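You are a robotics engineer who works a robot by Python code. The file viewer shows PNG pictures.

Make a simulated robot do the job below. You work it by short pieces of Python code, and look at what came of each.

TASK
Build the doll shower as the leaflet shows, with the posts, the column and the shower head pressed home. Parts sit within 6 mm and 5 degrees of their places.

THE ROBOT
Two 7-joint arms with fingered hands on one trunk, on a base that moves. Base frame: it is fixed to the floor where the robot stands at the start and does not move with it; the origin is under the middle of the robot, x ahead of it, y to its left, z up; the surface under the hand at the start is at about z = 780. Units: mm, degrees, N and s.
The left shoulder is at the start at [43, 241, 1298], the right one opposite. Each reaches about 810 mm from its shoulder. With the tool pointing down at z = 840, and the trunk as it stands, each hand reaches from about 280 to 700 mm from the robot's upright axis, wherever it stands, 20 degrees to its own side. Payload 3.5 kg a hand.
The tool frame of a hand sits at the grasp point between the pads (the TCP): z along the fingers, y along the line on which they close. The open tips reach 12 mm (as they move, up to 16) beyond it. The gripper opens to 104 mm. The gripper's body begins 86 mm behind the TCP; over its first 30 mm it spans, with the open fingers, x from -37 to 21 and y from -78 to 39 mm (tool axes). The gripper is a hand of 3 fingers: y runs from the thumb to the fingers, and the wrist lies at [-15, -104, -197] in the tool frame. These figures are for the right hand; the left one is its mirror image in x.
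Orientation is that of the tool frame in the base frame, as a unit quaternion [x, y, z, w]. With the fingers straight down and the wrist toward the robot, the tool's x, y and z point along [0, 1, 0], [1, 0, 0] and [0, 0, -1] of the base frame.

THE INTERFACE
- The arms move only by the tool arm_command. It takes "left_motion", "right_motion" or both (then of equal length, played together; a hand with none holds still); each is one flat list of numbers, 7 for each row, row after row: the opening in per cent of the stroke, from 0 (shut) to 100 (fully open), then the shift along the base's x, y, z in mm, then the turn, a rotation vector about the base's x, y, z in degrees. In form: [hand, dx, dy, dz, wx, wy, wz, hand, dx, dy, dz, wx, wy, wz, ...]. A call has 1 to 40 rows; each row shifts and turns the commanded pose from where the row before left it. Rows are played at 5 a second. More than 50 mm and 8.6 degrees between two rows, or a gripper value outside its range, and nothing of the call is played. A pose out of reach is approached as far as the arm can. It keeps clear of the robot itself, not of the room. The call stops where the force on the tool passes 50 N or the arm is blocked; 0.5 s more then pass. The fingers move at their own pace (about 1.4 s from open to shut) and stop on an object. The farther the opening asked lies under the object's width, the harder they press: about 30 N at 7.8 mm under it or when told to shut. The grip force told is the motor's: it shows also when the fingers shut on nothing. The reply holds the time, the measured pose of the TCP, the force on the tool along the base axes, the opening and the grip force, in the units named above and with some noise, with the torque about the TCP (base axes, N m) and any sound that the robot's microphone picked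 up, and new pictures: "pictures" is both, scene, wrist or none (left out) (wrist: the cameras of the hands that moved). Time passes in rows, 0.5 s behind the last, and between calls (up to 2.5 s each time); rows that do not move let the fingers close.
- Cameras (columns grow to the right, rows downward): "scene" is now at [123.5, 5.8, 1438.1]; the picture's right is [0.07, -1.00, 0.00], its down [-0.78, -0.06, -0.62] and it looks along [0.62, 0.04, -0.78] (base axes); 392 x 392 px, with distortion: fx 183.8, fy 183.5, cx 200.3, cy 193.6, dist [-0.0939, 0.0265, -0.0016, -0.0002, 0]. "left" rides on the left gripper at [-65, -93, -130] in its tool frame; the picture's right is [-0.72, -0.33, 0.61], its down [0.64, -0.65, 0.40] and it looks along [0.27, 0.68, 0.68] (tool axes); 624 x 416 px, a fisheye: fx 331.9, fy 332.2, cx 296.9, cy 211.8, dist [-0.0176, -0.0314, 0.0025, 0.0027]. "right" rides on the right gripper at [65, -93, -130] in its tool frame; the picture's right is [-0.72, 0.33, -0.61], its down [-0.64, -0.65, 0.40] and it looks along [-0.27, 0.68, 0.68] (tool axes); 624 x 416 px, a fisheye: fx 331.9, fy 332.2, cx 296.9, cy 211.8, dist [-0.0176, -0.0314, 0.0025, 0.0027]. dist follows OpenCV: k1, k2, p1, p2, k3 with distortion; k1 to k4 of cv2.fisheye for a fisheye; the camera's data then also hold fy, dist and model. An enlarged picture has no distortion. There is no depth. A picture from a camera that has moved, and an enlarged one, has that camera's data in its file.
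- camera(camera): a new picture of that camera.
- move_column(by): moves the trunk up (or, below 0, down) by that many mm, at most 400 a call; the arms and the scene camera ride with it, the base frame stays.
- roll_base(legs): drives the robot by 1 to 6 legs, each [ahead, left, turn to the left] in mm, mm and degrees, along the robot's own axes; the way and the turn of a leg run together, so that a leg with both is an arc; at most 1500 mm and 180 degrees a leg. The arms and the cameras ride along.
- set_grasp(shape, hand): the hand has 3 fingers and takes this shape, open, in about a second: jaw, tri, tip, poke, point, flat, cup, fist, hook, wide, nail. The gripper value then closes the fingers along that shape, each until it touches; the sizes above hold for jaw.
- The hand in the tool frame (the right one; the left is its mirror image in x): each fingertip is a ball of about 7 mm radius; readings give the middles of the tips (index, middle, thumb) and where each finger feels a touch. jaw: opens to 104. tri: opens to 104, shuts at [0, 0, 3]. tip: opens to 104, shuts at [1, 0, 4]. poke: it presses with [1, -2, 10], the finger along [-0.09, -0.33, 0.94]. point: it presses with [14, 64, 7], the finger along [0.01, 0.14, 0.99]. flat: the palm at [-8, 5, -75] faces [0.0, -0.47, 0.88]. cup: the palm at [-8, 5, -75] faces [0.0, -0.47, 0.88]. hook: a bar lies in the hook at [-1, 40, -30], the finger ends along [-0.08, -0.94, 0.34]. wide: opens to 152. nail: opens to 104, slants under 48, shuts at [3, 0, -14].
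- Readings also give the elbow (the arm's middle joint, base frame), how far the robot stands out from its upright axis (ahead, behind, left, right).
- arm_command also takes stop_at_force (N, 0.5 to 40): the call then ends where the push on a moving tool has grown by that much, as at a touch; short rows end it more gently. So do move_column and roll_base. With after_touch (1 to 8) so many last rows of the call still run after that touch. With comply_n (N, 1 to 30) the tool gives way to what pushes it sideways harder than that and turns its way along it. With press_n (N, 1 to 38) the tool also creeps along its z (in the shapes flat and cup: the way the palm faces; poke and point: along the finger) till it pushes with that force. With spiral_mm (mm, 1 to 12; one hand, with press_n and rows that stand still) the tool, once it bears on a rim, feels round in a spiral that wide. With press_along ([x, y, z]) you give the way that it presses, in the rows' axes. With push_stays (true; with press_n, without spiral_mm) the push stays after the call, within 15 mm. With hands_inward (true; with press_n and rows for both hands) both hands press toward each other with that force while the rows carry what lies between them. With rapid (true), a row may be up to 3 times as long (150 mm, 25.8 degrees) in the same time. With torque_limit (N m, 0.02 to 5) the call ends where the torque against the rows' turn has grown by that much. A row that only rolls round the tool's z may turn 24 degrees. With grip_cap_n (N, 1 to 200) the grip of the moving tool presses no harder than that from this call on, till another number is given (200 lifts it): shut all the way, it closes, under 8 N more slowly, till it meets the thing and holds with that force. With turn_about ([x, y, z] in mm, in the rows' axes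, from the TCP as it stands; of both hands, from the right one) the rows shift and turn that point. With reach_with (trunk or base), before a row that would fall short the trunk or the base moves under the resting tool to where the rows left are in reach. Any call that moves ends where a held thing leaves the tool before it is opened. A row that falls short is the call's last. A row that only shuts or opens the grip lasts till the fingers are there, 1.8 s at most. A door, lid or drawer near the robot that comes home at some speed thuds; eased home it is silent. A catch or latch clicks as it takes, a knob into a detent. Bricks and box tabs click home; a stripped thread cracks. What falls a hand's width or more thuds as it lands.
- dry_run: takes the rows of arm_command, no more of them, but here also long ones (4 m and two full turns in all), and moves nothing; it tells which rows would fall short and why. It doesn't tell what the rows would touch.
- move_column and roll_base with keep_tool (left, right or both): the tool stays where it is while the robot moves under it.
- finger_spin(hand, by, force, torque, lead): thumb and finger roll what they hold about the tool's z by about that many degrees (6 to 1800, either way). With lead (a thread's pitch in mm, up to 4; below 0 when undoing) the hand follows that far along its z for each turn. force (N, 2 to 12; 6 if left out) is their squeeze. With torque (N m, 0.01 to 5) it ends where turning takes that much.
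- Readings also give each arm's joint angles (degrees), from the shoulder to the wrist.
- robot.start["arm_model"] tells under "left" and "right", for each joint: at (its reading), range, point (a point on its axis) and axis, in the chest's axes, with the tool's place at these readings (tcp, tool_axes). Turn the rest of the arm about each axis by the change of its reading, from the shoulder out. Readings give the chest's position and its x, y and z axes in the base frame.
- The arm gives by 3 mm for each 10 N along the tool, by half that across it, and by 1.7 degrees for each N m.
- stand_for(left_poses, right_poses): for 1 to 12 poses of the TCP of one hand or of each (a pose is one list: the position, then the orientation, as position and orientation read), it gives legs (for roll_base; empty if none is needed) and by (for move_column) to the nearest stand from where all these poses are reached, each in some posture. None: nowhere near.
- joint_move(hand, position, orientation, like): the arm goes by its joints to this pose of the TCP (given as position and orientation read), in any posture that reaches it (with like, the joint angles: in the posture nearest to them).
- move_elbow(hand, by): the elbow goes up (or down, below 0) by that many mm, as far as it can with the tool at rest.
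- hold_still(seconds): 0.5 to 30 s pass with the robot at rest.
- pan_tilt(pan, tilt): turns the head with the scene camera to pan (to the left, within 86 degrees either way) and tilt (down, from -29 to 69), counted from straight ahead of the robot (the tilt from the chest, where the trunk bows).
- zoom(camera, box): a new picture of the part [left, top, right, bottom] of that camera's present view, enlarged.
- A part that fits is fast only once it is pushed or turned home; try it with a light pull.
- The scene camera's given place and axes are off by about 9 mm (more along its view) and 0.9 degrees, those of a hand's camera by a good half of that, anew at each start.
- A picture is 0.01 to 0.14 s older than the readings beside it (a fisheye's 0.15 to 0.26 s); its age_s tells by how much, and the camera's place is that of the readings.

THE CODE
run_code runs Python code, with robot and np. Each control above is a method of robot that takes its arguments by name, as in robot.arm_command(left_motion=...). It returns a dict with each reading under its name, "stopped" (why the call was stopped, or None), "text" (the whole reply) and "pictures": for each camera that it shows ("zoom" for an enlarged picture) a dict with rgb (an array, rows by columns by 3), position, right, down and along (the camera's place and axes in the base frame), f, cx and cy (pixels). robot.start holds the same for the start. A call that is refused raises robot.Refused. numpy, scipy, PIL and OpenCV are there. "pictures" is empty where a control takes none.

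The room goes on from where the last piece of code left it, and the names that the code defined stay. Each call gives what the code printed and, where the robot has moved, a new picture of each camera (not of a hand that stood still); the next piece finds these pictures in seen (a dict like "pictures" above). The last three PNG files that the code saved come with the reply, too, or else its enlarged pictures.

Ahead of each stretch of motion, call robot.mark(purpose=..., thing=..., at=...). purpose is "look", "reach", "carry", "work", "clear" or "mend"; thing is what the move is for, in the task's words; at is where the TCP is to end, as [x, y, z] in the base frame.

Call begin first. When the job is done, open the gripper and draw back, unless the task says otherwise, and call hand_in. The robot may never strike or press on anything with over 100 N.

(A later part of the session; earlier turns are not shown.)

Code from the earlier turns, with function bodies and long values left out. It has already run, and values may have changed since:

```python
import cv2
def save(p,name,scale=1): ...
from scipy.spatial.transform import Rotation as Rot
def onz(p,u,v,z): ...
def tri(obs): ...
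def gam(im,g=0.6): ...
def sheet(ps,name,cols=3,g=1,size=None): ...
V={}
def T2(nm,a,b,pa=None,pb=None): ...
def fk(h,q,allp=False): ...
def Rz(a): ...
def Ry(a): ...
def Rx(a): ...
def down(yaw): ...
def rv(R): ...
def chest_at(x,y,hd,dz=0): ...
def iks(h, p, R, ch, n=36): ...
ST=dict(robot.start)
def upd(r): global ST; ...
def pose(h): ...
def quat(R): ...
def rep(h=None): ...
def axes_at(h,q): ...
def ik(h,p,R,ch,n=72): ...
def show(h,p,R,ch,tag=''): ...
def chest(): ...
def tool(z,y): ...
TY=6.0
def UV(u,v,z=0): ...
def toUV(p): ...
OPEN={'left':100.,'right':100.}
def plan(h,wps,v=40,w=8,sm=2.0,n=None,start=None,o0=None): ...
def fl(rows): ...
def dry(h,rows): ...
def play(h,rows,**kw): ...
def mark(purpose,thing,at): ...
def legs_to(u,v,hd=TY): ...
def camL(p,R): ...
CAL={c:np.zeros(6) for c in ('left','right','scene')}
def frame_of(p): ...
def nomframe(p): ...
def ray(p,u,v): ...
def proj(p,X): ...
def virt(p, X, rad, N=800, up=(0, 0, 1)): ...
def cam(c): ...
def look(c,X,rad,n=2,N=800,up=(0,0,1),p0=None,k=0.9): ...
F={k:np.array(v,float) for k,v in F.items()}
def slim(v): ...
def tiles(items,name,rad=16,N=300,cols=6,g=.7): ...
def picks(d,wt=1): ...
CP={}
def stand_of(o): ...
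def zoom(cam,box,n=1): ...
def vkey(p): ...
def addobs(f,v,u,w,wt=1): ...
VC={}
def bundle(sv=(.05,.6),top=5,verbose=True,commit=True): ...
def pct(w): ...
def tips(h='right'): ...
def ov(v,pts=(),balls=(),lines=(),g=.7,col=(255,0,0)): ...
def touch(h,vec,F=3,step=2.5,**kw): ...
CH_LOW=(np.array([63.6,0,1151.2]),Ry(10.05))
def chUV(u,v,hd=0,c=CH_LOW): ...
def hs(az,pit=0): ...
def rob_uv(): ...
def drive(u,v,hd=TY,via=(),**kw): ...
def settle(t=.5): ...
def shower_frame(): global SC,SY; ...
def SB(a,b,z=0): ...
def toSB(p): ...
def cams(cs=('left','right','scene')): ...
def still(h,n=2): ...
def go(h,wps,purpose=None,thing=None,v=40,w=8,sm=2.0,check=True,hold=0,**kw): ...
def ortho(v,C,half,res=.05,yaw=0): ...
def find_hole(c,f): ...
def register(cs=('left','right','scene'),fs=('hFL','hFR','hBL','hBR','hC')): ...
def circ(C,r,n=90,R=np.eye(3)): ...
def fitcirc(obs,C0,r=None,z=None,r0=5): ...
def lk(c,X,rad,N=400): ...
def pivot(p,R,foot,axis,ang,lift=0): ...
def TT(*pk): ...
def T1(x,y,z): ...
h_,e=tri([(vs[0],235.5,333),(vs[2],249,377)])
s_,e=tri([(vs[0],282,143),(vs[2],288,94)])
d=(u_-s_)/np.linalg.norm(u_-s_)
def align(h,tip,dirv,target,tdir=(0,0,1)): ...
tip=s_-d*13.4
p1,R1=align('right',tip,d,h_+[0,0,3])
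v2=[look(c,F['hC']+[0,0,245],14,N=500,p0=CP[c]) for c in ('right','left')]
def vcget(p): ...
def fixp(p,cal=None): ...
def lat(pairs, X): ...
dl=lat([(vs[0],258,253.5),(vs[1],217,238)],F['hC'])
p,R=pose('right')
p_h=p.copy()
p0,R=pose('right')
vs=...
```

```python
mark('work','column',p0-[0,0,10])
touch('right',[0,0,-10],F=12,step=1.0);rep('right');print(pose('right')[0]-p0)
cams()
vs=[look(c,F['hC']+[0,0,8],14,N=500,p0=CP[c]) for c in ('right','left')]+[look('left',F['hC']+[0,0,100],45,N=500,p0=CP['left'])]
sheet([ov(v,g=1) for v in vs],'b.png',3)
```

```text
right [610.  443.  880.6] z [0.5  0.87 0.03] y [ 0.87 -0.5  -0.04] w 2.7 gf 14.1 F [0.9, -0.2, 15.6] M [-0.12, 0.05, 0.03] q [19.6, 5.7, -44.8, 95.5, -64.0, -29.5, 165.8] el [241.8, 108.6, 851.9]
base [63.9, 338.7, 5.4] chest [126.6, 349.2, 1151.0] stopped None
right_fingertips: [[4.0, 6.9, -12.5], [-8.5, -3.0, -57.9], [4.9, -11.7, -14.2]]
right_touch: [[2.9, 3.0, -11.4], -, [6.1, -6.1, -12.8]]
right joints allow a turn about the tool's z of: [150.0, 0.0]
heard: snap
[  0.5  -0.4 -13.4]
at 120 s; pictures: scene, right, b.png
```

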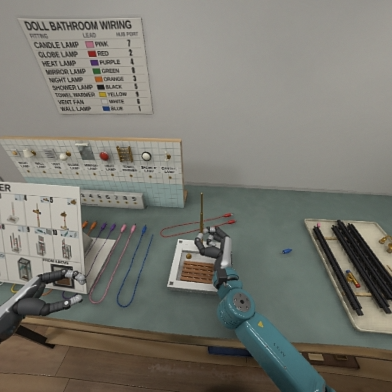

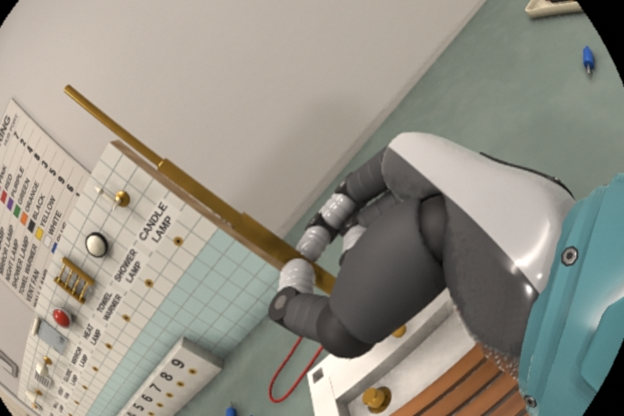

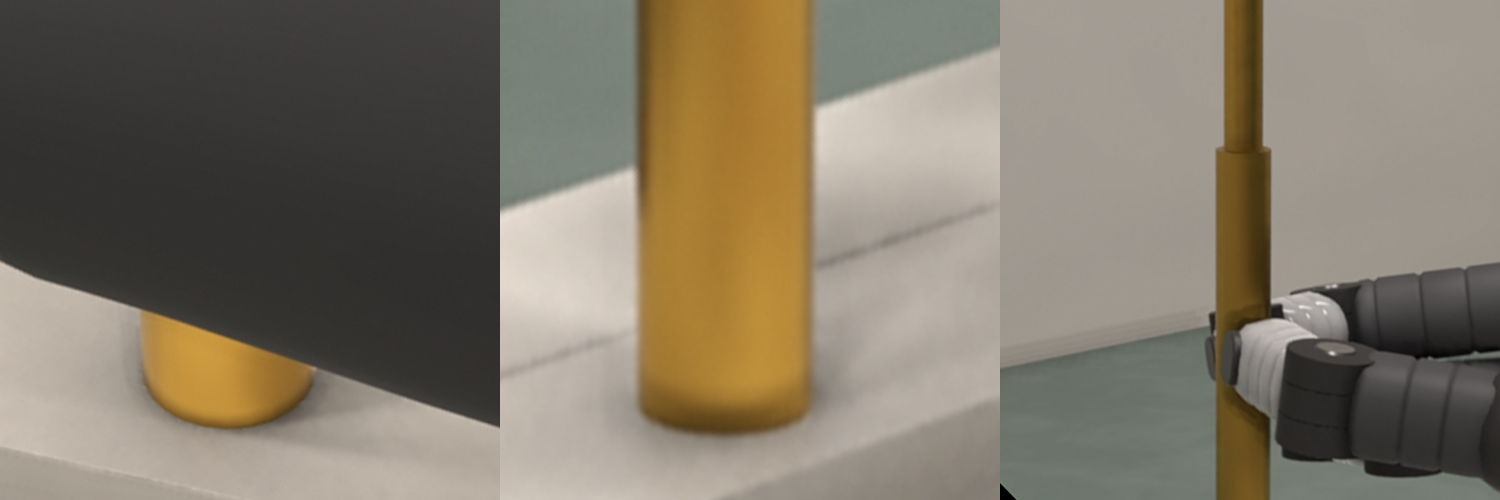

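```python
p1,R=pose('right');mark('work','column',p1+[0,0,5])
play('right',[[0,0,0,3,0,0,0]]*3+[[0,0,0,2,0,0,0],[0,0,0,2,0,0,0],[0,0,0,1.5,0,0,0]]+still('right',3));rep('right');print(pose('right')[0]-p1)
cams()
vs=[look('left',F['hC']+[0,0,8],14,N=400,p0=CP['left']),look('left',SB(-82,82,-15),20,N=400,p0=CP['left'])]
sheet([ov(v,g=1,pts=[F['hC'],F['oFL']]) for v in vs],'b.png',2)
def table(ops,stands,c=CH_LOW):
    print(' '*12,*['%-15s'%str(s) for s in stands])
    for k,(p,R) in ops.items():
        s=''
        for st in stands:
            o=ik('right',p,R,chUV(*st,c=c))
            if o is None: s+='      none      '
            else:
                m=(o['q'][:,5]<0);q=o['q'][m][np.argmax(o['mg'][m])] if m.any() else np.zeros(7)
                s+='%3.0f/%2.0f/%4.0f/%4.0f'%(o['D'],o['mg'][m].max() if m.any() else -1,q[5],q[6])+' '
        print('%-12s'%k,s)
table({'mix pick far':([578,-93,792],hs(273,125)),'mix pick near':([578,-93,792],hs(93,55)),'mix top R':([634,368,1045],hs(179,125)),'mix low R':([634,368,928],hs(179,125)),
'dish pick':([493,-278,792],hs(30.5,123)),'dish R':([631,368,975],hs(179,123)),'head pick R':([735,-297,805],down(80)),'head R':([646,368,1040],down(89)),
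'soap pick':([797,-78,792],hs(180-45,135)),'soap R':([631,368,985],hs(179,135))},[(100,330),(100,240),(120,120),(120,20),(130,-60),(130,0,20)])
```

```text
right [610.3 442.5 886.4] z [0.5  0.86 0.02] y [ 0.86 -0.5  -0.05] w 2.4 gf 14.0 F [-1.0, -0.2, -4.8] M [0.12, 0.03, 0.01] q [19.8, 6.2, -45.0, 97.2, -60.6, -30.7, 162.7] el [247.2, 106.4, 852.3]
base [63.9, 338.7, 5.4] chest [128.7, 350.4, 1151.0] stopped None
left_mean force: [0.14, 0.05, 0.2]
right_mean force: [-0.71, 0.55, -5.83]
right_fingertips: [[4.0, 6.9, -12.5], [-8.9, -1.5, -59.2], [3.0, -9.6, -14.6]]
right_touch: [[3.6, 3.1, -11.5], -, [3.4, -6.2, -12.7]]
right joints allow a turn about the tool's z of: [150.0, -10.0]
[ 0.3 -0.5  5.8]
             (100, 330)      (100, 240)      (120, 120)      (120, 20)       (130, -60)      (130, 0, 20)   
mix pick far       none      569/12/-103/ 156 523/ 9/ -98/ 127 520/14/ -99/-158 522/20/ -94/-152 438/23/ -90/-149 
mix pick near 477/60/ -55/ -14 423/46/ -23/  -1 358/28/ -80/   6 343/25/ -31/ 125 344/25/ -44/ 137 279/10/ -69/  21 
mix top R    396/38/ -35/  -2 443/30/ -52/  -4 511/ 7/ -52/  -5       none            none      526/11/ -59/   4 
mix low R    393/37/ -36/   9 441/30/ -52/  -4 509/ 7/ -50/  -2       none            none      524/11/ -56/   7 
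dish pick    447/32/ -83/   3 409/22/ -93/   9 367/15/-100/ 120 375/14/ -98/ 134 392/15/ -97/ 141 300/10/-105/ 146 
dish R       393/37/ -37/   3 440/30/ -51/  -3 508/ 7/ -51/  -3       none            none      523/11/ -57/   6 
head pick R        none            none            none      578/25/ -90/-119 548/49/ -66/ -76 508/48/ -66/ -79 
head R       515/36/ -66/ -37 552/18/ -67/ -37       none            none            none            none      
soap pick    516/65/ -22/ -11 497/65/ -33/   6 479/54/ -49/  20 502/39/ -56/  23 524/26/ -59/  25 421/45/ -68/  41 
soap R       363/30/ -37/  27 414/31/ -55/   4 488/ 8/ -57/   2       none            none      509/11/ -62/  11
at 122 s; pictures: scene, right, b.png
```

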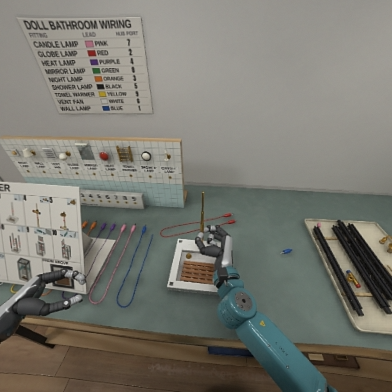

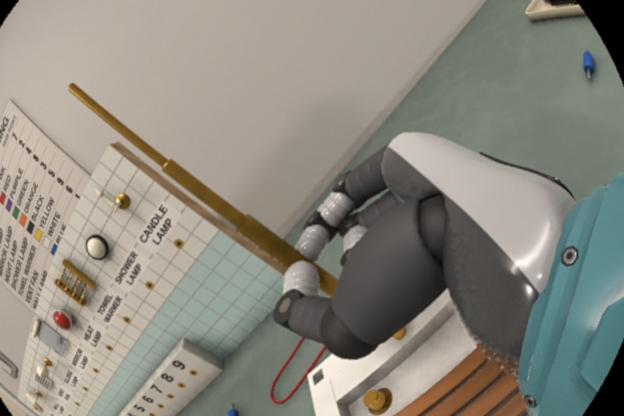

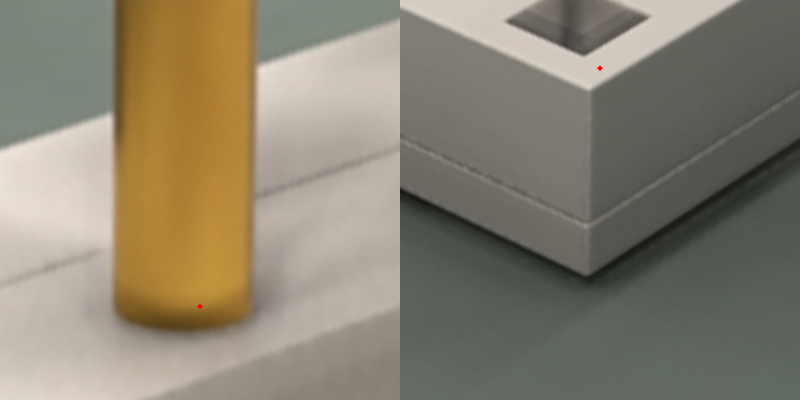

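```python
table({'mix pick':([578,-93,792],hs(93,72)),'mix top L':([634,368,1050],hs(-1,72)),'mix low L':([634,368,930],hs(-1,72)),'mix top L60':([634,368,1050],hs(-1,62)),'mix low L60':([634,368,930],hs(-1,62))},[(100,330),(90,480),(90,540),(90,600),(90,540,-15),(90,500,15)])
p1,R=pose('right');back=-R[:,2]*[1,1,0]
mark('clear','column',p1+back*70+[0,0,30])
play('right',[[0,0,0,-2,0,0,0],[0,0,0,-1.5,0,0,0],[pct(12),0,0,0,0,0,0],[pct(24),0,0,0,0,0,0],[pct(30),0,0,0,0,0,0],[pct(32),*(back*8),0,0,0],[pct(34),*(back*18+[0,0,5]),0,0,0],[pct(40),*(back*25+[0,0,15]),0,0,0],[pct(50),*(back*15+[0,0,15]),0,0,0]],grip_cap_n=10)
upd(robot.set_grasp(shape='tip',hand='right'));OPEN['right']=100;rep('right')
cams();register(('left','scene'))
save(ov(look('left',F['hC']+[0,0,115],135,N=700,p0=CP['left']),lines=[[F['hC'],F['hC']+[0,0,231]]],g=1),'a.png')
```

```text
(100, 330)      (90, 480)       (90, 540)       (90, 600)       (90, 540, -15)  (90, 500, 15)  
mix pick     431/48/ -23/   3 541/53/ -56/ -37       none            none            none      552/47/ -67/ -46 
mix top L    545/ 1/-112/ 161 461/10/ -88/ 162 433/10/ -87/ 162 413/12/ -91/ 160 497/17/ -95/ 152 386/ 1/ -87/ 171 
mix low L    540/ 3/-112/ 168 454/ 1/ -73/ 171 426/ 1/-111/ 171 405/ 6/-109/ 166 491/12/-101/ 160 378/-1/   0/   0 
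mix top L60  523/ 0/-101/ 172 433/ 2/ -71/ 169 403/-1/   0/   0 381/ 3/-110/ 169 467/ 9/ -74/ 162 357/-1/   0/   0 
mix low L60  520/-1/   0/   0 430/ 1/ -83/-171 400/ 2/-113/  87 378/ 5/-110/  80 465/ 6/-109/ 166 354/11/ -95/-161 
right [575.8 384.8 917.4] z [0.5  0.87 0.02] y [ 0.87 -0.5  -0.05] w 96.3 gf 0.1 F [0.5, 0.1, -0.1] M [0.02, -0.01, -0.02] q [11.9, 14.8, -41.0, 115.3, -48.0, -32.8, 149.8] el [211.2, 55.8, 853.1]
base [63.9, 338.7, 5.4] chest [128.7, 349.6, 1151.1] stopped None
right_fingertips: [[-0.2, 56.9, 2.9], [-8.3, -3.8, -46.7], [-0.5, -59.0, 1.7]]
left ['hFL [-1.57  3.7 ] A114']
scene ['hFL [-0.01  0.  ] A118', 'hFR [0.03 0.02] A115', 'hBL [-0.03 -0.02] A117']
at 146 s; pictures: scene, right, a.png
```

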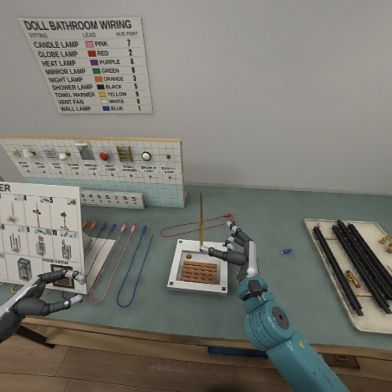

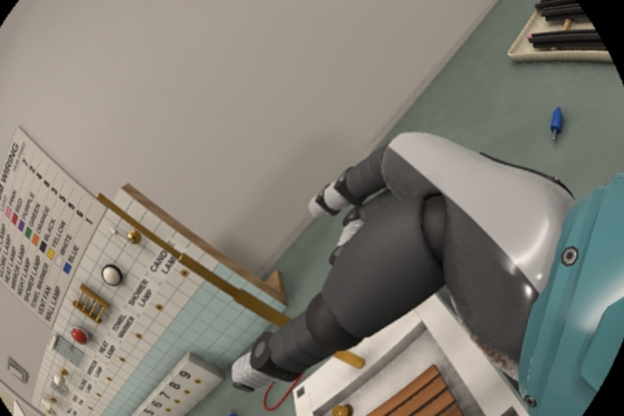

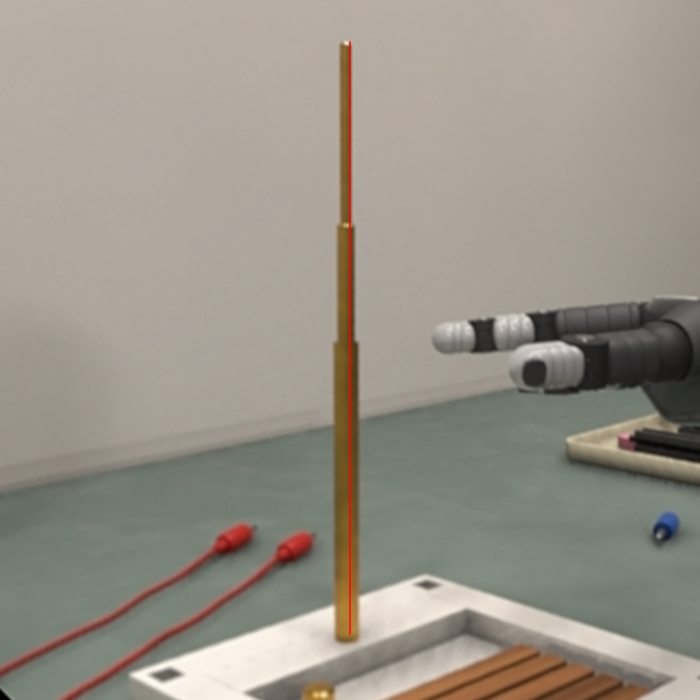

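```python
CH_HI=(np.array([21.5,0,1299.]),Ry(3.74));CH_MID=(np.array([42,0,1225.]),Ry(6.9))
for c in (CH_HI,CH_MID):
    table({'mix pick':([578,-93,792],hs(93,72)),'mix top L':([634,368,1050],hs(-1,72)),'mix low L':([634,368,930],hs(-1,72)),'mix pick far':([578,-93,792],hs(273,122)),'mix top R':([634,368,1045],hs(179,122)),'mix low R':([634,368,928],hs(179,122))},[(100,330),(90,480),(90,560),(90,640),(120,-50),(120,-50,20),(120,50,20)],c)
table({'mix pick far':([578,-93,792],hs(273,122)),'head pick R':([735,-297,805],down(80))},[(110,-50),(110,-150),(110,-250),(110,-50,20),(110,50,20),(110,100,30),(110,200,30)])
```

```text
(100, 330)      (90, 480)       (90, 560)       (90, 640)       (120, -50)      (120, -50, 20)  (120, 50, 20)  
mix pick     535/56/ -29/ -29       none            none            none      467/49/ -43/  93 410/42/ -51/ 127 400/39/ -39/ 127 
mix top L          none      493/ 7/-106/ 165 461/ 9/-103/ 163 440/14/ -99/ 158       none            none            none      
mix low L          none      523/11/-104/ 160 492/13/-102/ 159 473/17/ -98/  96       none            none            none      
mix pick far       none            none            none            none            none      561/15/ -89/ 145 555/19/ -94/ 133 
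mix top R    443/44/ -41/ -18 417/44/ -30/ -39 420/45/ -34/ -61 437/50/ -38/ -83       none            none      527/18/ -48/   2 
mix low R    477/40/ -34/ -24 454/55/ -27/ -49 456/56/ -28/ -72 472/61/ -39/ -93       none            none      556/13/ -36/  -2 
             (100, 330)      (90, 480)       (90, 560)       (90, 640)       (120, -50)      (120, -50, 20)  (120, 50, 20)  
mix pick     480/63/ -24/  -8 582/17/ -62/ -58       none            none      403/40/ -53/ 107 339/24/ -60/ 128 330/21/ -65/  13 
mix top L    554/ 1/-113/ 160 471/ 7/ -82/ 165 437/ 7/-106/ 165 415/13/-102/ 159       none            none            none      
mix low L          none      484/ 4/-111/ 166 450/ 6/-109/ 164 430/11/-102/ 161       none            none            none      
mix pick far       none            none            none            none      577/ 3/ -94/ 161 503/19/ -94/-153 498/15/ -92/ 121 
mix top R    417/44/ -41/ -10 389/36/ -32/ -35 392/37/ -36/ -56 411/42/ -43/ -75       none            none      505/21/ -57/   4 
mix low R    434/44/ -43/ -16 407/41/ -27/ -33 410/42/ -26/ -59 428/47/ -33/ -84       none            none      519/19/ -49/   4 
             (110, -50)      (110, -150)     (110, -250)     (110, -50, 20)  (110, 50, 20)   (110, 100, 30)  (110, 200, 30) 
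mix pick far 537/18/ -95/-154 567/18/ -96/-154       none      459/27/ -88/-144 455/18/ -94/-154 440/21/ -93/ 103 475/22/ -93/  99 
head pick R  569/34/ -67/ -85 558/43/ -59/ -71 565/33/ -56/ -63 508/50/ -65/ -73 547/42/ -73/ -92 564/34/ -81/-105       none
at 146 s; pictures: none, as the robot has not moved
```

```python
bundle((.02,1.0),verbose=False);shower_frame()
red,e=tri([(V['mixer','r'],205,422),(V['mixer','l'],327,346)]);print(toUV(red),e,toUV(F['mixh']))
# blue/brass and red/brass ring mid-points
b_,e=tri([(V['mixer','r'],320,135),(V['mixer','l'],119,120)]);print(toUV(b_),e)
r_,e=tri([(V['mixer','r'],224,368),(V['mixer','l'],290,305)]);print(toUV(r_),e)
my=np.degrees(np.arctan2(*(b_-r_)[[1,0]]));mc=(b_+r_)/2;mc[2]=788.8;print(my,toUV(mc),np.linalg.norm(b_-r_))
def relpose(p,R,u,v,hd):
    # the pose to take now so that, after driving to (u, v, hd), the tool stands at p, R
    x,y,h=ST['robot x, y, heading'];Q_=Rz(h-hd);return np.array([x,y,0])+Q_@(np.array(p)-UV(u,v)),Q_@R
tl=33
Rg=hs(my+270,90+tl)
ph,Rh=relpose(mc-Rg[:,2]*0+[0,0,115],Rg,110,-30,TY+20);print(toUV(ph))
p,R=pose('right')
wps=[(p+UV(-10,-70,40),hs(SY+75,30)),(UV(520,150,965),hs(SY+150,80),75),(ph+[0,0,25],hs(my+215,105),65),(ph,Rh,pct(66))]
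rows=plan('right',wps,v=45,w=8.4);print(len(rows));print(robot.dry_run(right_motion=fl(rows))['text'])
save(np.zeros((8,8,3),np.uint8),'a.png')
```

```text
cost 70.2 evid 393.0 [('dkFR', 'scene', 0.99), ('b2R', 'scene', 0.82), ('t1R', 'right', 0.72), ('gR', 'scene', 0.7), ('b1R', 'right', 0.67)]
[554.65 -96.25 789.32] [0.21680177396833253, 0.21680177396820544] [578.45 -81.4  797.25]
[598.25 -91.46 789.47] [0.1768889102489244, 0.17688891024901954]
[562.05 -95.26 790.06] [0.087051656746883, 0.08705165674681885]
11.989258301104346 [580.15 -93.36 788.8 ] 36.40410232394225
[516.75 105.44 903.8 ]
31
every row is in reach
right fingertips at the last pose, as now bent (base frame): [[448.0, 170.0, 902.0], [506.0, 141.0, 949.0], [563.0, 152.0, 903.0]]
at 148 s; pictures: scene, a.png
```

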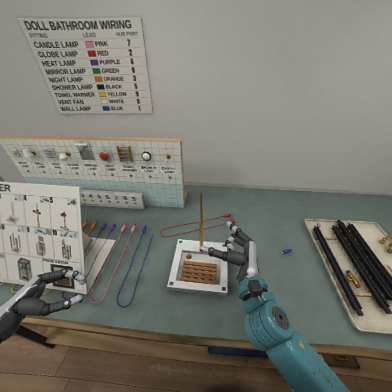

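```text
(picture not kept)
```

```python
def hand_spheres(w):
    h=w/2+7
    S=[(-15,-104,-197,60),(-15,-71,-153,48),(-8,-38,-112,30),(-8,0,-92,26),(-6,20,-76,21),(2,-33,-78,20),(0,-30-h*.2,-52,15),(0,-22-h*.5,-36,11),(0,-h-9,-18,10),(0,-h,3,9),(72,-102,-139,25),(35,-95,-150,18)]
    for x in (6,-11): S+=[(x,h,3,8),(x*1.2,h*.85+14,-12,9),(x*1.4,h*.6+26,-32,10),(x*1.5,h*.3+26,-55,11)]
    return np.array(S,float)
OBST={'column':[(SB(50,0,0),SB(50,0,232),5)]}
OBST['rack']=[(UV(u,-459,z),UV(u,-594,z),3) for u,z in [(566,901),(600,901),(634,901),(668,901),(702,901),(731,940),(498,820),(532,820)]]
def segd(Pn,a,b):
    ab=b-a;t=np.clip((Pn-a)@ab/(ab@ab),0,1);return np.linalg.norm(Pn-a-t[:,None]*ab,axis=1)
def clear(rows,held=None,tr=None,skip=()):
    out={}
    for i,((p,R),r) in enumerate(zip(tr or plan.tr,rows)):
        S=hand_spheres(r[0]*1.04)
        if held is not None: S=np.vstack([S,held])
        C=S[:,:3]@R.T+p
        dd={k:min((segd(C,a,b)-S[:,3]-rr).min() for a,b,rr in L) for k,L in OBST.items() if L and k not in skip}
        dd['z>810']=(C[:,2]-S[:,3]).min()-810
        for k,x in dd.items():
            if k not in out or x<out[k][0]: out[k]=(round(float(x),1),i)
    return out
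print(clear(rows))
go('right',wps,'reach','mixer',v=45,w=8.4);rep('right')
mark('reach','mixer',mc+[0,0,115]);drive(110,-30,TY+20);rep('right')
```

```text
{'column': (67.6, 0), 'rack': (386.7, 29), 'z>810': (40.9, 0)}
right [503.9 159.3 905.5] z [ 0.08  0.55 -0.83] y [-0.99  0.14  0.  ] w 67.9 gf 0.0 F [-0.4, -0.6, -0.6] M [-0.01, 0.02, 0.01] q [71.8, 57.3, -64.7, 95.3, 123.7, -95.6, -139.5] el [361.6, -108.3, 1074.0]
base [63.9, 338.7, 5.4] chest [126.8, 349.3, 1155.0] stopped None
right_fingertips: [[-0.3, 39.9, 4.1], [-8.3, -3.8, -46.7], [-0.2, -40.2, 2.1]]
right joints allow a turn about the tool's z of: [120.0, -60.0]
drive -> [177.14 -13.69] 26.6 None
right [654.3 -11.5 904.7] z [-0.12  0.54 -0.84] y [-0.98 -0.21  0.  ] w 67.8 gf 0.0 F [-0.2, -0.4, 0.4] M [0.02, 0.01, 0.01] q [71.8, 57.4, -64.7, 95.4, 123.7, -95.5, -139.4] el [617.8, -315.5, 1074.1]
base [177.6, 4.9, 26.6] chest [232.8, 33.5, 1152.4] stopped None
right_fingertips: [[-0.3, 39.9, 4.1], [-8.3, -3.8, -46.7], [-0.1, -41.1, 3.3]]
at 160 s; pictures: scene, right, left
```

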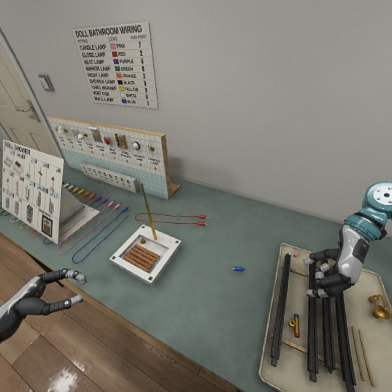

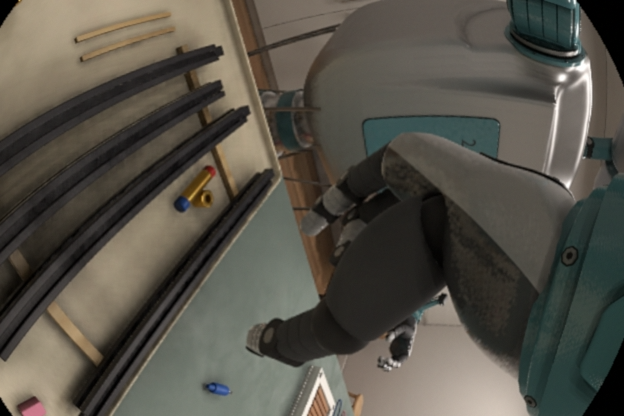

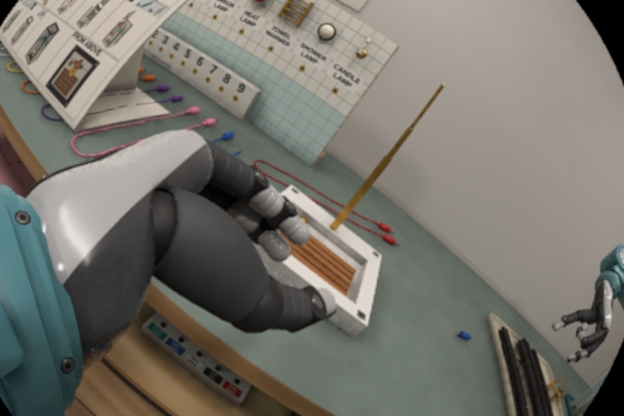

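```python
def drive(u,v,hd=TY,via=(),**kw):
    x,y,h=ST['robot x, y, heading'];legs=[];P_=np.array([x,y,0.])
    for (uu,vv,hh) in list(via)+[(u,v,hd)]:
        th=hh-h;d=Rz(-h-th/2)@(UV(uu,vv)-P_)/np.sinc(th/360)
        legs.append([float(d[0]),float(d[1]),float(th)]);P_=UV(uu,vv);h=hh
    r=upd(robot.roll_base(legs=legs,**kw))
    print('drive ->',rob_uv(),ST['robot x, y, heading'][2],r['stopped']);return r
p,R=pose('right')
go('right',[(mc+[0,0,70]-Rg[:,2]*8,Rg),(mc+[0,0,38]-Rg[:,2]*8,Rg,None,20)],'reach','mixer',v=30,hold=3);rep('right')
cams();register(('scene',))
vs=[look(c,mc+[0,0,12],45,N=700,p0=CP[c]) for c in ('right','scene')]
ax=Rz(my)@[1,0,0]
sheet([ov(v,pts=[F['mixh'],mc+ax*26,mc-ax*26],lines=[[mc+ax*26,mc-ax*26]],balls=[(t,7) for t in tips()]) for v in vs],'a.png',2)
```

```text
right [586.  -36.3 833.5] z [-0.11  0.53 -0.84] y [-0.98 -0.21 -0.  ] w 67.8 gf 0.0 F [-0.4, -0.8, -0.6] M [0.01, 0.02, -0.01] q [58.7, 64.9, -66.7, 109.3, 117.8, -82.4, -141.8] el [584.9, -352.9, 1058.8]
base [177.9, 4.5, 26.6] chest [232.8, 33.4, 1152.4] stopped None
left_mean force: [0.11, 0.4, -0.01]
right_mean force: [0.09, -0.13, -0.04]
right_fingertips: [[-0.3, 39.9, 4.1], [-8.3, -3.8, -46.7], [-0.1, -41.1, 3.3]]
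right joints allow a turn about the tool's z of: [90.0, -70.0]
scene ['hFL [0.16 0.56] A117', 'hFR [0.22 0.48] A115', 'hBL [0.27 0.41] A112', 'hBR [ 0.53 -0.01] A114']
at 162 s; pictures: scene, right, a.png
```

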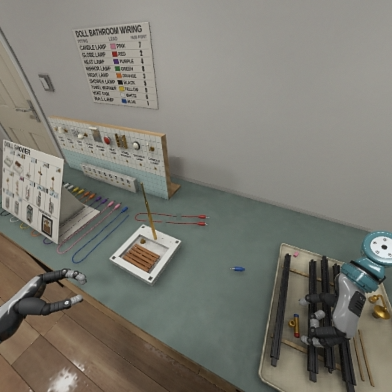

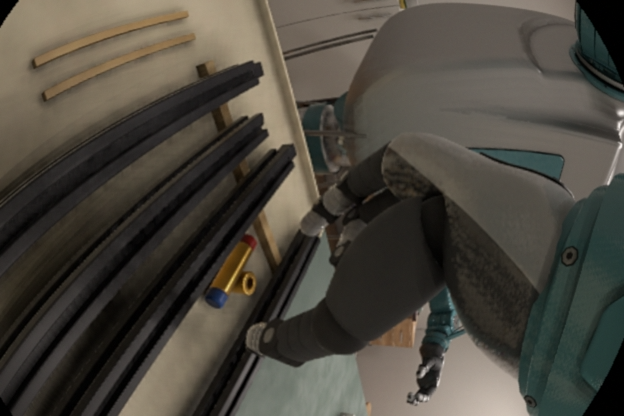

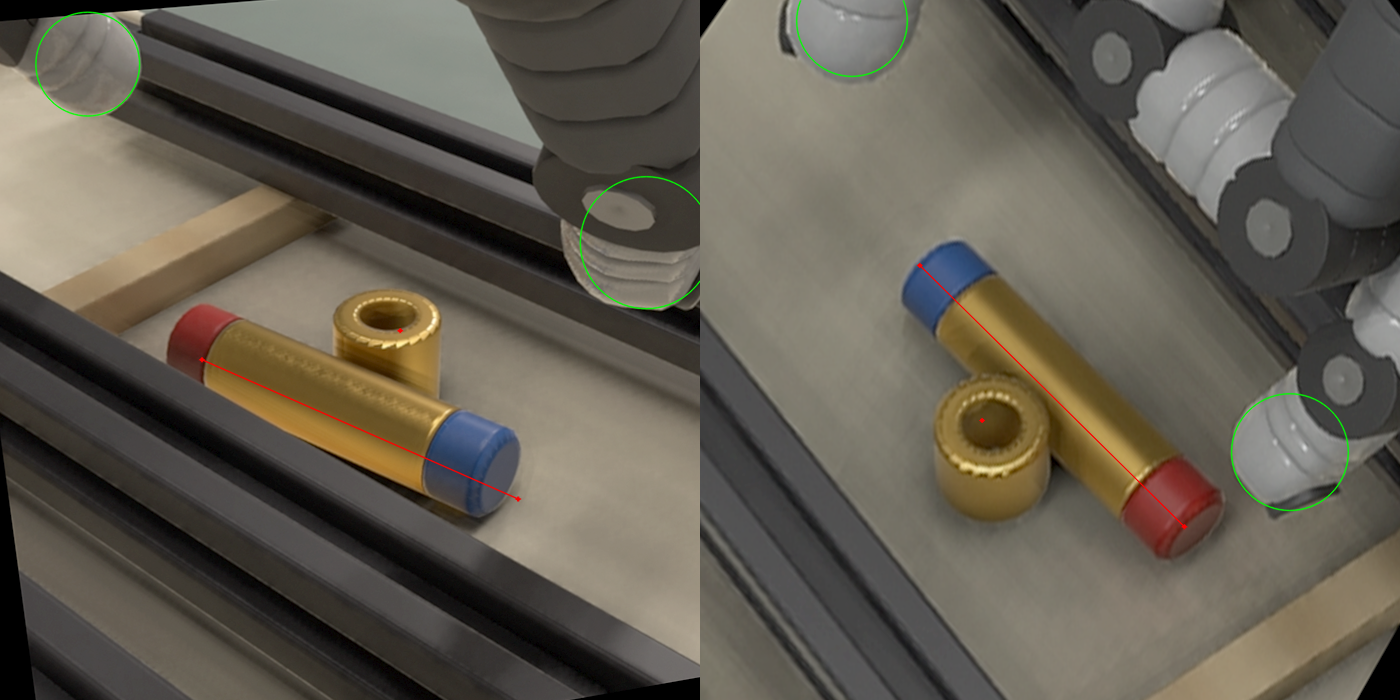

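```python
def hand_err(obs):
    # obs: (view of a hand camera, column, row, true point); gives true place of the hand minus its reading
    A=[np.eye(3)*.15];b=[np.zeros(3)]
    for v,u,w,X in obs:
        o,d=ray(v,u,w);M=np.eye(3)-np.outer(d,d);A.append(M);b.append(M@(np.array(X)-o))
    return np.linalg.lstsq(np.vstack(A),np.concatenate(b),rcond=None)[0]
hole=onz(vs[1],291,425,797.2);red=onz(vs[1],494,531,789.2);print(toUV(hole),toUV(red))
rb=onz(vs[1],455,487,789.2+3);bb=onz(vs[1],268,304,789.2+3);my=np.degrees(np.arctan2(*(bb-rb)[[1,0]]));print(my)
ax=Rz(my)@[1,0,0];mc=red+ax*26;print(toUV(mc),Rz(-my)@(hole-mc))
E=hand_err([(vs[0],387,315,hole),(vs[0],497,471,mc+ax*26)]);print(E)
Rg=hs(my+270,90+tl)
G=mc+[0,0,2.7]-Rg[:,2]*3.3-E
go('right',[(G-Rg[:,2]*12+[0,0,8],Rg,pct(63))],'reach','mixer',v=14,sm=1)
touch('right',G-[0,0,1.5]-pose('right')[0],F=2.5,step=2);rep('right');print(pose('right')[0]-G)
cams()
vs=[look(c,mc+[0,0,4],45,N=700,p0=CP[c]) for c in ('right','scene')]
sheet([ov(v,pts=[hole,mc+ax*26,mc-ax*26]) for v in vs],'a.png',2)
```

```text
[577.18 -81.97 797.2 ] [552.83 -96.59 789.2 ]
12.218068663685688
[578.68 -93.78 789.2 ] [-0.21 11.9   8.  ]
[ 2.8  -1.61 -0.47]
STOPPED: stopped in row 8 (right hand): the force on the tool changed by as much as was asked; the commanded pose now lies on the row's line, as far along as the tool got
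right [582.9 -37.7 802.4] z [-0.11  0.53 -0.84] y [-0.98 -0.21 -0.  ] w 64.2 gf 0.0 F [-0.3, 0.7, 1.6] M [0.03, 0.03, 0.01] q [57.6, 63.6, -70.2, 106.8, 116.1, -79.6, -144.9] el [586.8, -348.1, 1049.7]
base [177.8, 4.5, 26.6] chest [233.6, 33.4, 1152.1] stopped stopped in row 8 (right hand): the force on the tool changed by as much as was asked; the commanded pose now lies on the row's line, as far along as the tool got
right_fingertips: [[-0.3, 39.0, 4.2], [-8.3, -3.8, -46.7], [0.3, -39.4, 3.0]]
right_touch: [[3.2, 41.7, 12.0], -, -]
right joints allow a turn about the tool's z of: [170.0, -70.0]
stopped in row 8 (right hand): the force on the tool changed by as much as was asked; the commanded pose now lies on the row's line, as far along as the tool got
[ 0.   -4.78  7.26]
at 165 s; pictures: scene, right, a.png
```

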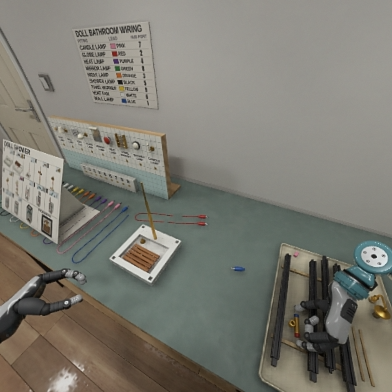

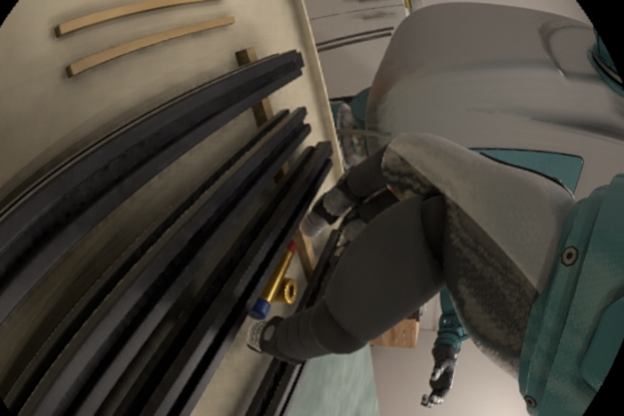

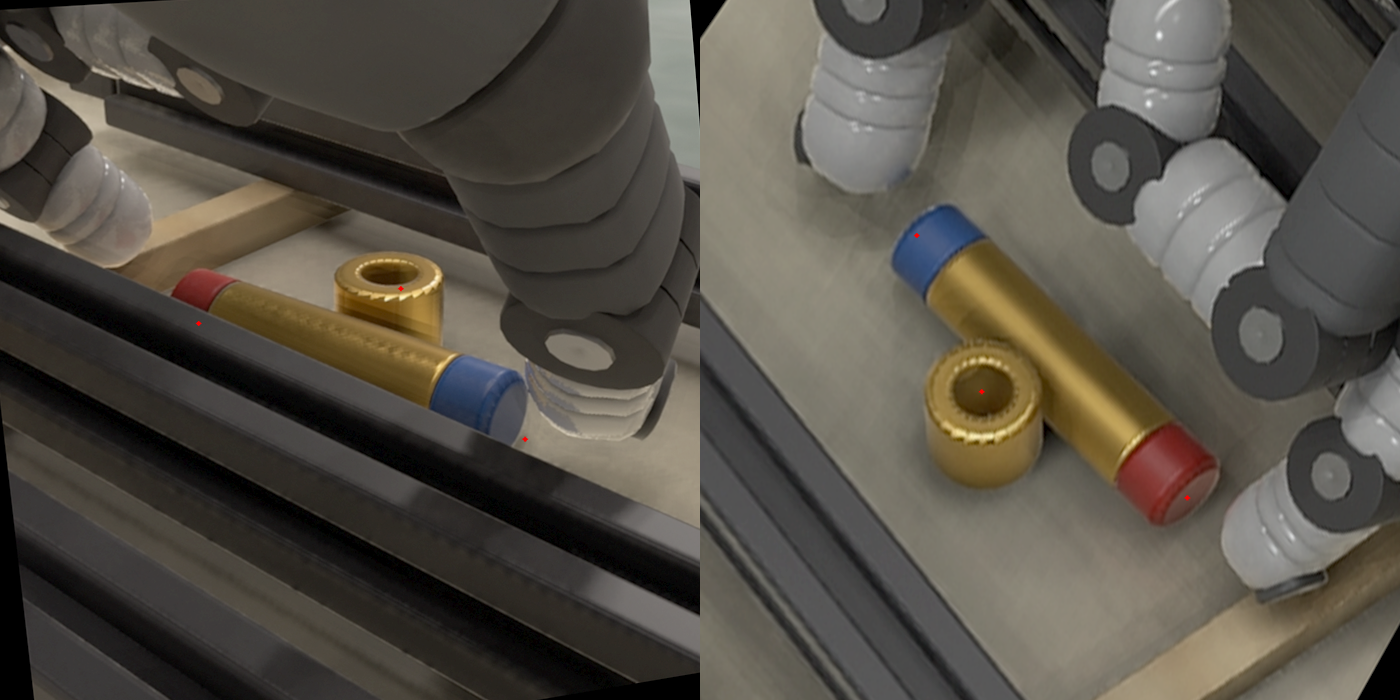

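```python
for a in [(365,700),(690,510)]:
    X=onz(vs[1],*a,791);print(toUV(X),Rz(-my)@(X-mc))
p,R=pose('right');d=G-p;lat_=d*[1,1,0]
mark('reach','mixer',G+ax*6)
rows=[[pct(63),*(lat_*.5+ax*2),0,0,0],[pct(63),*(lat_*.5+ax*2),0,0,0],[pct(63),*(ax*1+[0,0,-1.5]),0,0,0],[pct(63),*(ax*1+[0,0,-1.5]),0,0,0],[pct(63),*(ax*1+[0,0,-1.5]),0,0,0],[pct(63),*(ax*.7+[0,0,-1.2]),0,0,0],[pct(63),0,0,-1,0,0,0],[pct(63),0,0,-1,0,0,0],[pct(63),0,0,-1,0,0,0]]
play('right',rows,stop_at_force=2.5);rep('right');print(Rz(-my)@(pose('right')[0]-G))
cams()
vs=[look(c,mc+[0,0,4],45,N=700,p0=CP[c]) for c in ('right','scene')]
sheet([ov(v,pts=[hole,mc+ax*26,mc-ax*26]) for v in vs],'a.png',2)
```

```text
[538.63 -66.98 791.  ] [-36.91  30.98   1.8 ]
[ 535.57 -115.75  791.  ] [-45.24 -17.17   1.8 ]
right [591.  -30.6 795.6] z [-0.11  0.53 -0.84] y [-0.98 -0.21 -0.  ] w 64.1 gf 0.1 F [1.3, 0.3, 2.1] M [0.02, 0.01, 0.02] q [57.5, 61.5, -70.2, 103.9, 115.4, -80.0, -145.8] el [586.7, -342.5, 1043.0]
base [177.9, 4.4, 26.6] chest [233.5, 33.4, 1152.2] stopped None
right_fingertips: [[0.3, 38.0, 4.2], [-8.3, -3.8, -46.7], [0.3, -39.4, 3.0]]
right_touch: [[2.8, 41.1, 12.1], -, [4.4, -44.0, 11.7]]
right joints allow a turn about the tool's z of: [170.0, -70.0]
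[8.41 0.55 0.46]
at 167 s; pictures: scene, right, a.png
```

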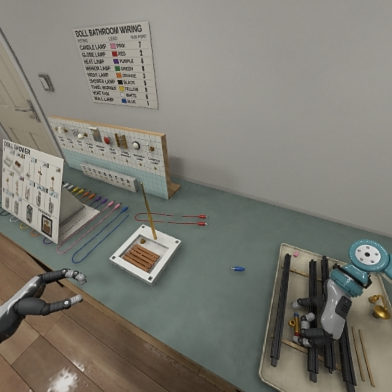

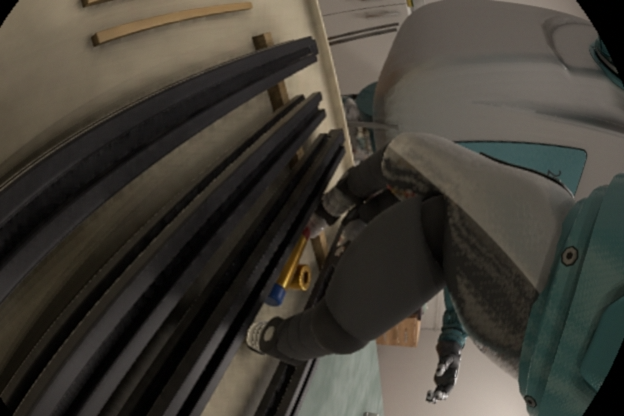

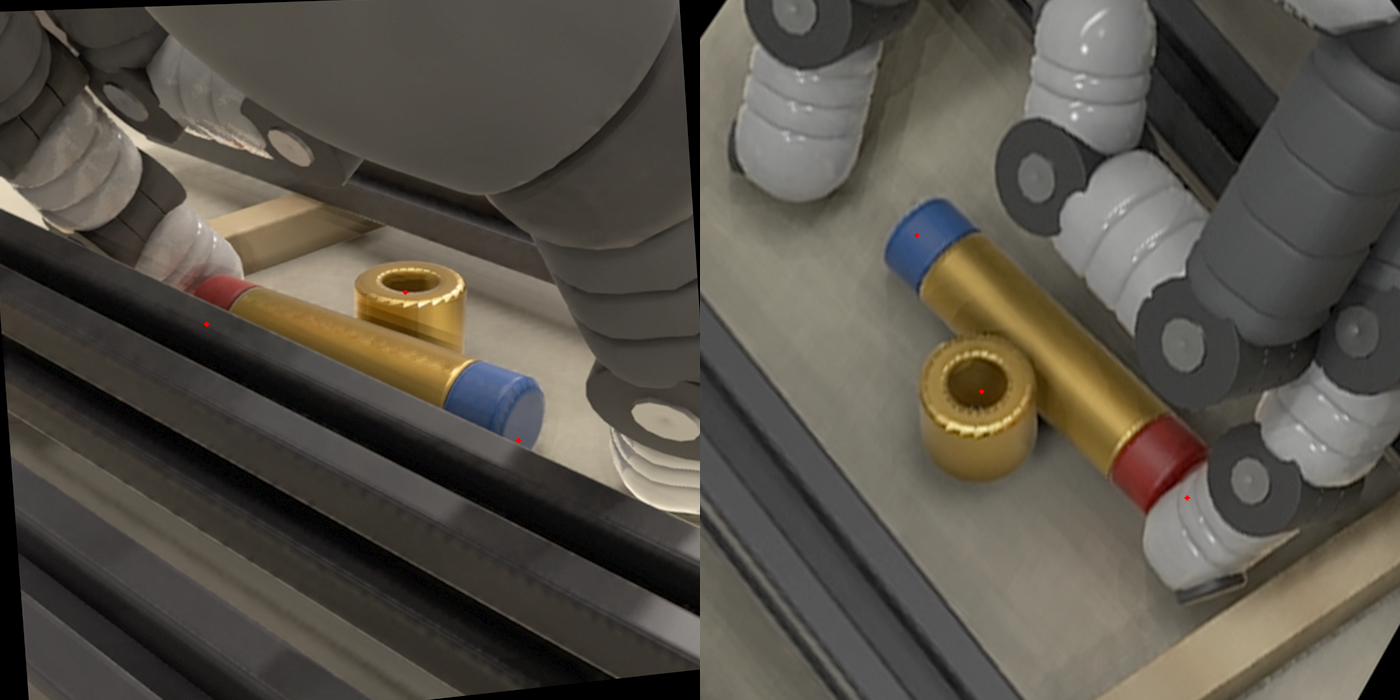

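```python
rt=Rz(my)@[0,-1,0];p,R=pose('right');mark('reach','mixer',p+rt*2.3)
play('right',[[pct(62),*(rt*1.3+[0,0,.8]),0,0,0],[pct(58),*(rt*1.0),0,0,0],[0,0,0,0,0,0,0],[0,0,0,0,0,0,0],[0,0,0,0,0,0,0]],grip_cap_n=10);rep('right')
p,R=pose('right')
go('right',[(p+[0,0,8],R,0,5),(p+[0,0,30],R,0,12)],'carry','mixer',hold=3,sm=1);rep('right')
cams();p,R=pose('right')
vs=[look(c,p+R@[0,0,5],45,N=700,p0=CP[c]) for c in ('right','scene')]
sheet([ov(v) for v in vs],'a.png',2)
```

```text
right [593.  -30.5 795.3] z [-0.11  0.53 -0.84] y [-0.98 -0.21 -0.  ] w 46.5 gf 9.8 F [0.1, 0.2, 0.1] M [0.01, 0.01, -0.02] q [57.5, 61.7, -70.1, 103.9, 115.6, -80.2, -146.0] el [589.1, -342.8, 1043.9]
base [177.9, 4.4, 26.6] chest [233.6, 33.4, 1152.1] stopped None
left_mean force: [-0.07, -0.1, 0.2]
right_mean force: [0.1, -0.01, 0.42]
right_fingertips: [[-0.2, 29.9, 4.2], [-8.7, -2.4, -56.2], [0.5, -32.2, 2.5]]
right_touch: [[1.1, 26.2, 4.8], -, [-0.2, -27.7, 2.8]]
right joints allow a turn about the tool's z of: [170.0, -70.0]
right [591.2 -31.9 826.5] z [-0.12  0.53 -0.84] y [-0.98 -0.21  0.  ] w 46.5 gf 10.2 F [-0.4, -0.1, -0.2] M [0.0, -0.02, -0.05] q [59.6, 63.4, -68.1, 107.0, 117.7, -82.6, -142.4] el [589.1, -345.6, 1055.0]
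base [177.9, 4.5, 26.6] chest [233.6, 33.4, 1152.1] stopped None
left_mean force: [-0.07, -0.1, 0.14]
right_mean force: [0.02, 0.24, -0.12]
right_fingertips: [[-0.2, 29.9, 4.2], [-9.6, -2.0, -58.6], [0.5, -32.2, 2.5]]
right_touch: [[-0.7, 25.9, 3.4], -, [0.8, -25.3, 3.1]]
right joints allow a turn about the tool's z of: [90.0, -70.0]
at 171 s; pictures: scene, right, a.png
```

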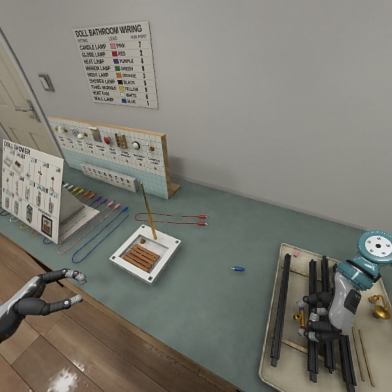

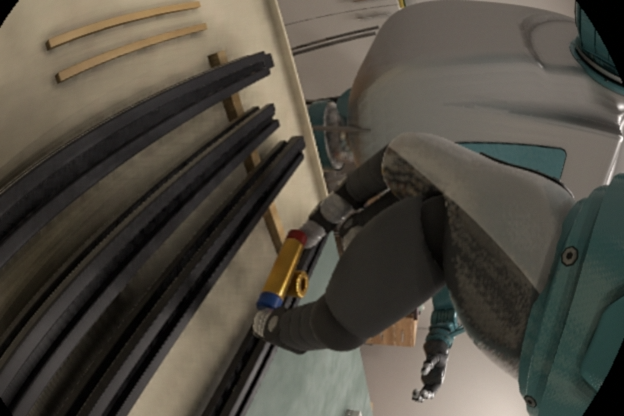

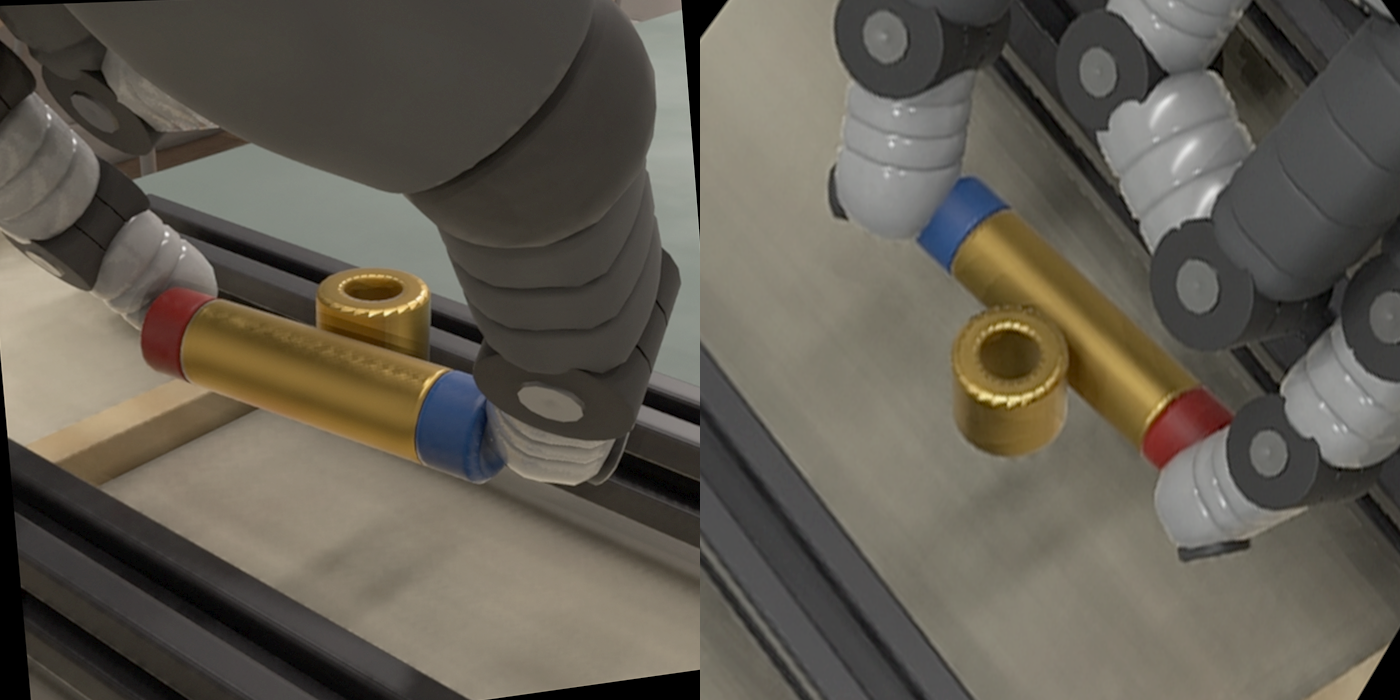

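```python
p,R=pose('right')
X,e=tri([(vs[0],373,288),(vs[1],310,352)]);holeT=R.T@(X-p);upT=R.T@[0,0,1];print(holeT,e,upT)
Rp=Rz(SY-(my+90))@Rg
ctop=SB(50,0,231)
T=ctop+[0,0,14.5+28]-Rp@holeT
ph,Rh=relpose(T,Rp,100,330,TY);print(toUV(T),toUV(ph))
wps=[(p+[0,0,70],R),(ph,Rh)]
rows=plan('right',wps,v=42,w=8);print(len(rows),clear(rows))
go('right',wps,'carry','mixer',v=42,w=8);rep('right')
mark('carry','mixer',T);drive(100,330);rep('right')
mark('look','mixer',T);upd(robot.pan_tilt(pan=5,tilt=30))
cams();register();p,R=pose('right')
vs=[look(c,ctop+[0,0,20],45,N=650,p0=CP[c]) for c in ('right','scene','left')]
sheet([ov(v,lines=[[SB(50,0,100),SB(50,0,300)]],pts=[ctop]) for v in vs],'a.png',3)
```

```text
[-8.7   0.24  2.92] [0.48415594767157344, 0.48415594767154246] [-0.54  0.   -0.84]
[ 637.14  368.27 1074.46] [ 666.72  210.69 1074.46]
14 {'column': (135.6, 13), 'rack': (213.5, 0), 'z>810': (13.4, 0)}
right [ 642.3  278.7 1074.1] z [ 0.49  0.24 -0.84] y [-0.44  0.9   0.  ] w 46.0 gf 9.8 F [0.4, 0.7, -0.1] M [-0.01, -0.01, 0.0] q [102.0, 21.2, -73.3, 101.8, 72.4, -64.1, -17.1] el [656.8, -117.5, 1166.2]
base [177.8, 4.4, 26.6] chest [234.4, 34.6, 1150.8] stopped None
right_fingertips: [[-0.2, 29.9, 4.2], [-9.6, -2.0, -58.6], [-0.8, -31.5, 2.2]]
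right_touch: [[0.9, 25.8, 3.6], -, [-0.7, -27.0, 3.5]]
right joints allow a turn about the tool's z of: [100.0, -160.0]
drive -> [100.71 326.76] 5.8 None
right [ 596.9  429.3 1073.2] z [ 0.54  0.05 -0.84] y [-0.09  1.    0.  ] w 46.0 gf 10.0 F [-0.1, -0.2, -0.4] M [-0.03, 0.01, -0.01] q [101.9, 21.3, -73.3, 101.9, 72.3, -64.0, -17.1] el [471.1, 50.1, 1166.5]
base [66.0, 335.5, 5.8] chest [129.5, 340.8, 1150.9] stopped None
right_fingertips: [[-0.2, 29.9, 4.2], [-9.6, -2.0, -58.6], [-0.8, -31.5, 2.2]]
right_touch: [[1.3, 26.7, 4.1], -, [0.0, -25.6, 3.3]]
left ['hFL [ 0.38 -2.15] A113', 'hFR [ 0.27 -2.24] A112', 'hBL [ 0.48 -1.9 ] A109', 'hBR [ 0.18 -1.8 ] A103']
right ['hFL [0.5  0.71] A121', 'hBL [1.05 0.48] A115', 'hBR [ 1.31 -0.27] A116']
scene ['hFL [0.21 0.09] A117', 'hFR [ 0.27 -0.05] A115', 'hBL [0.32 0.06] A118', 'hBR [ 0.51 -0.31] A117']
at 178 s; pictures: scene, right, left, a.png
```

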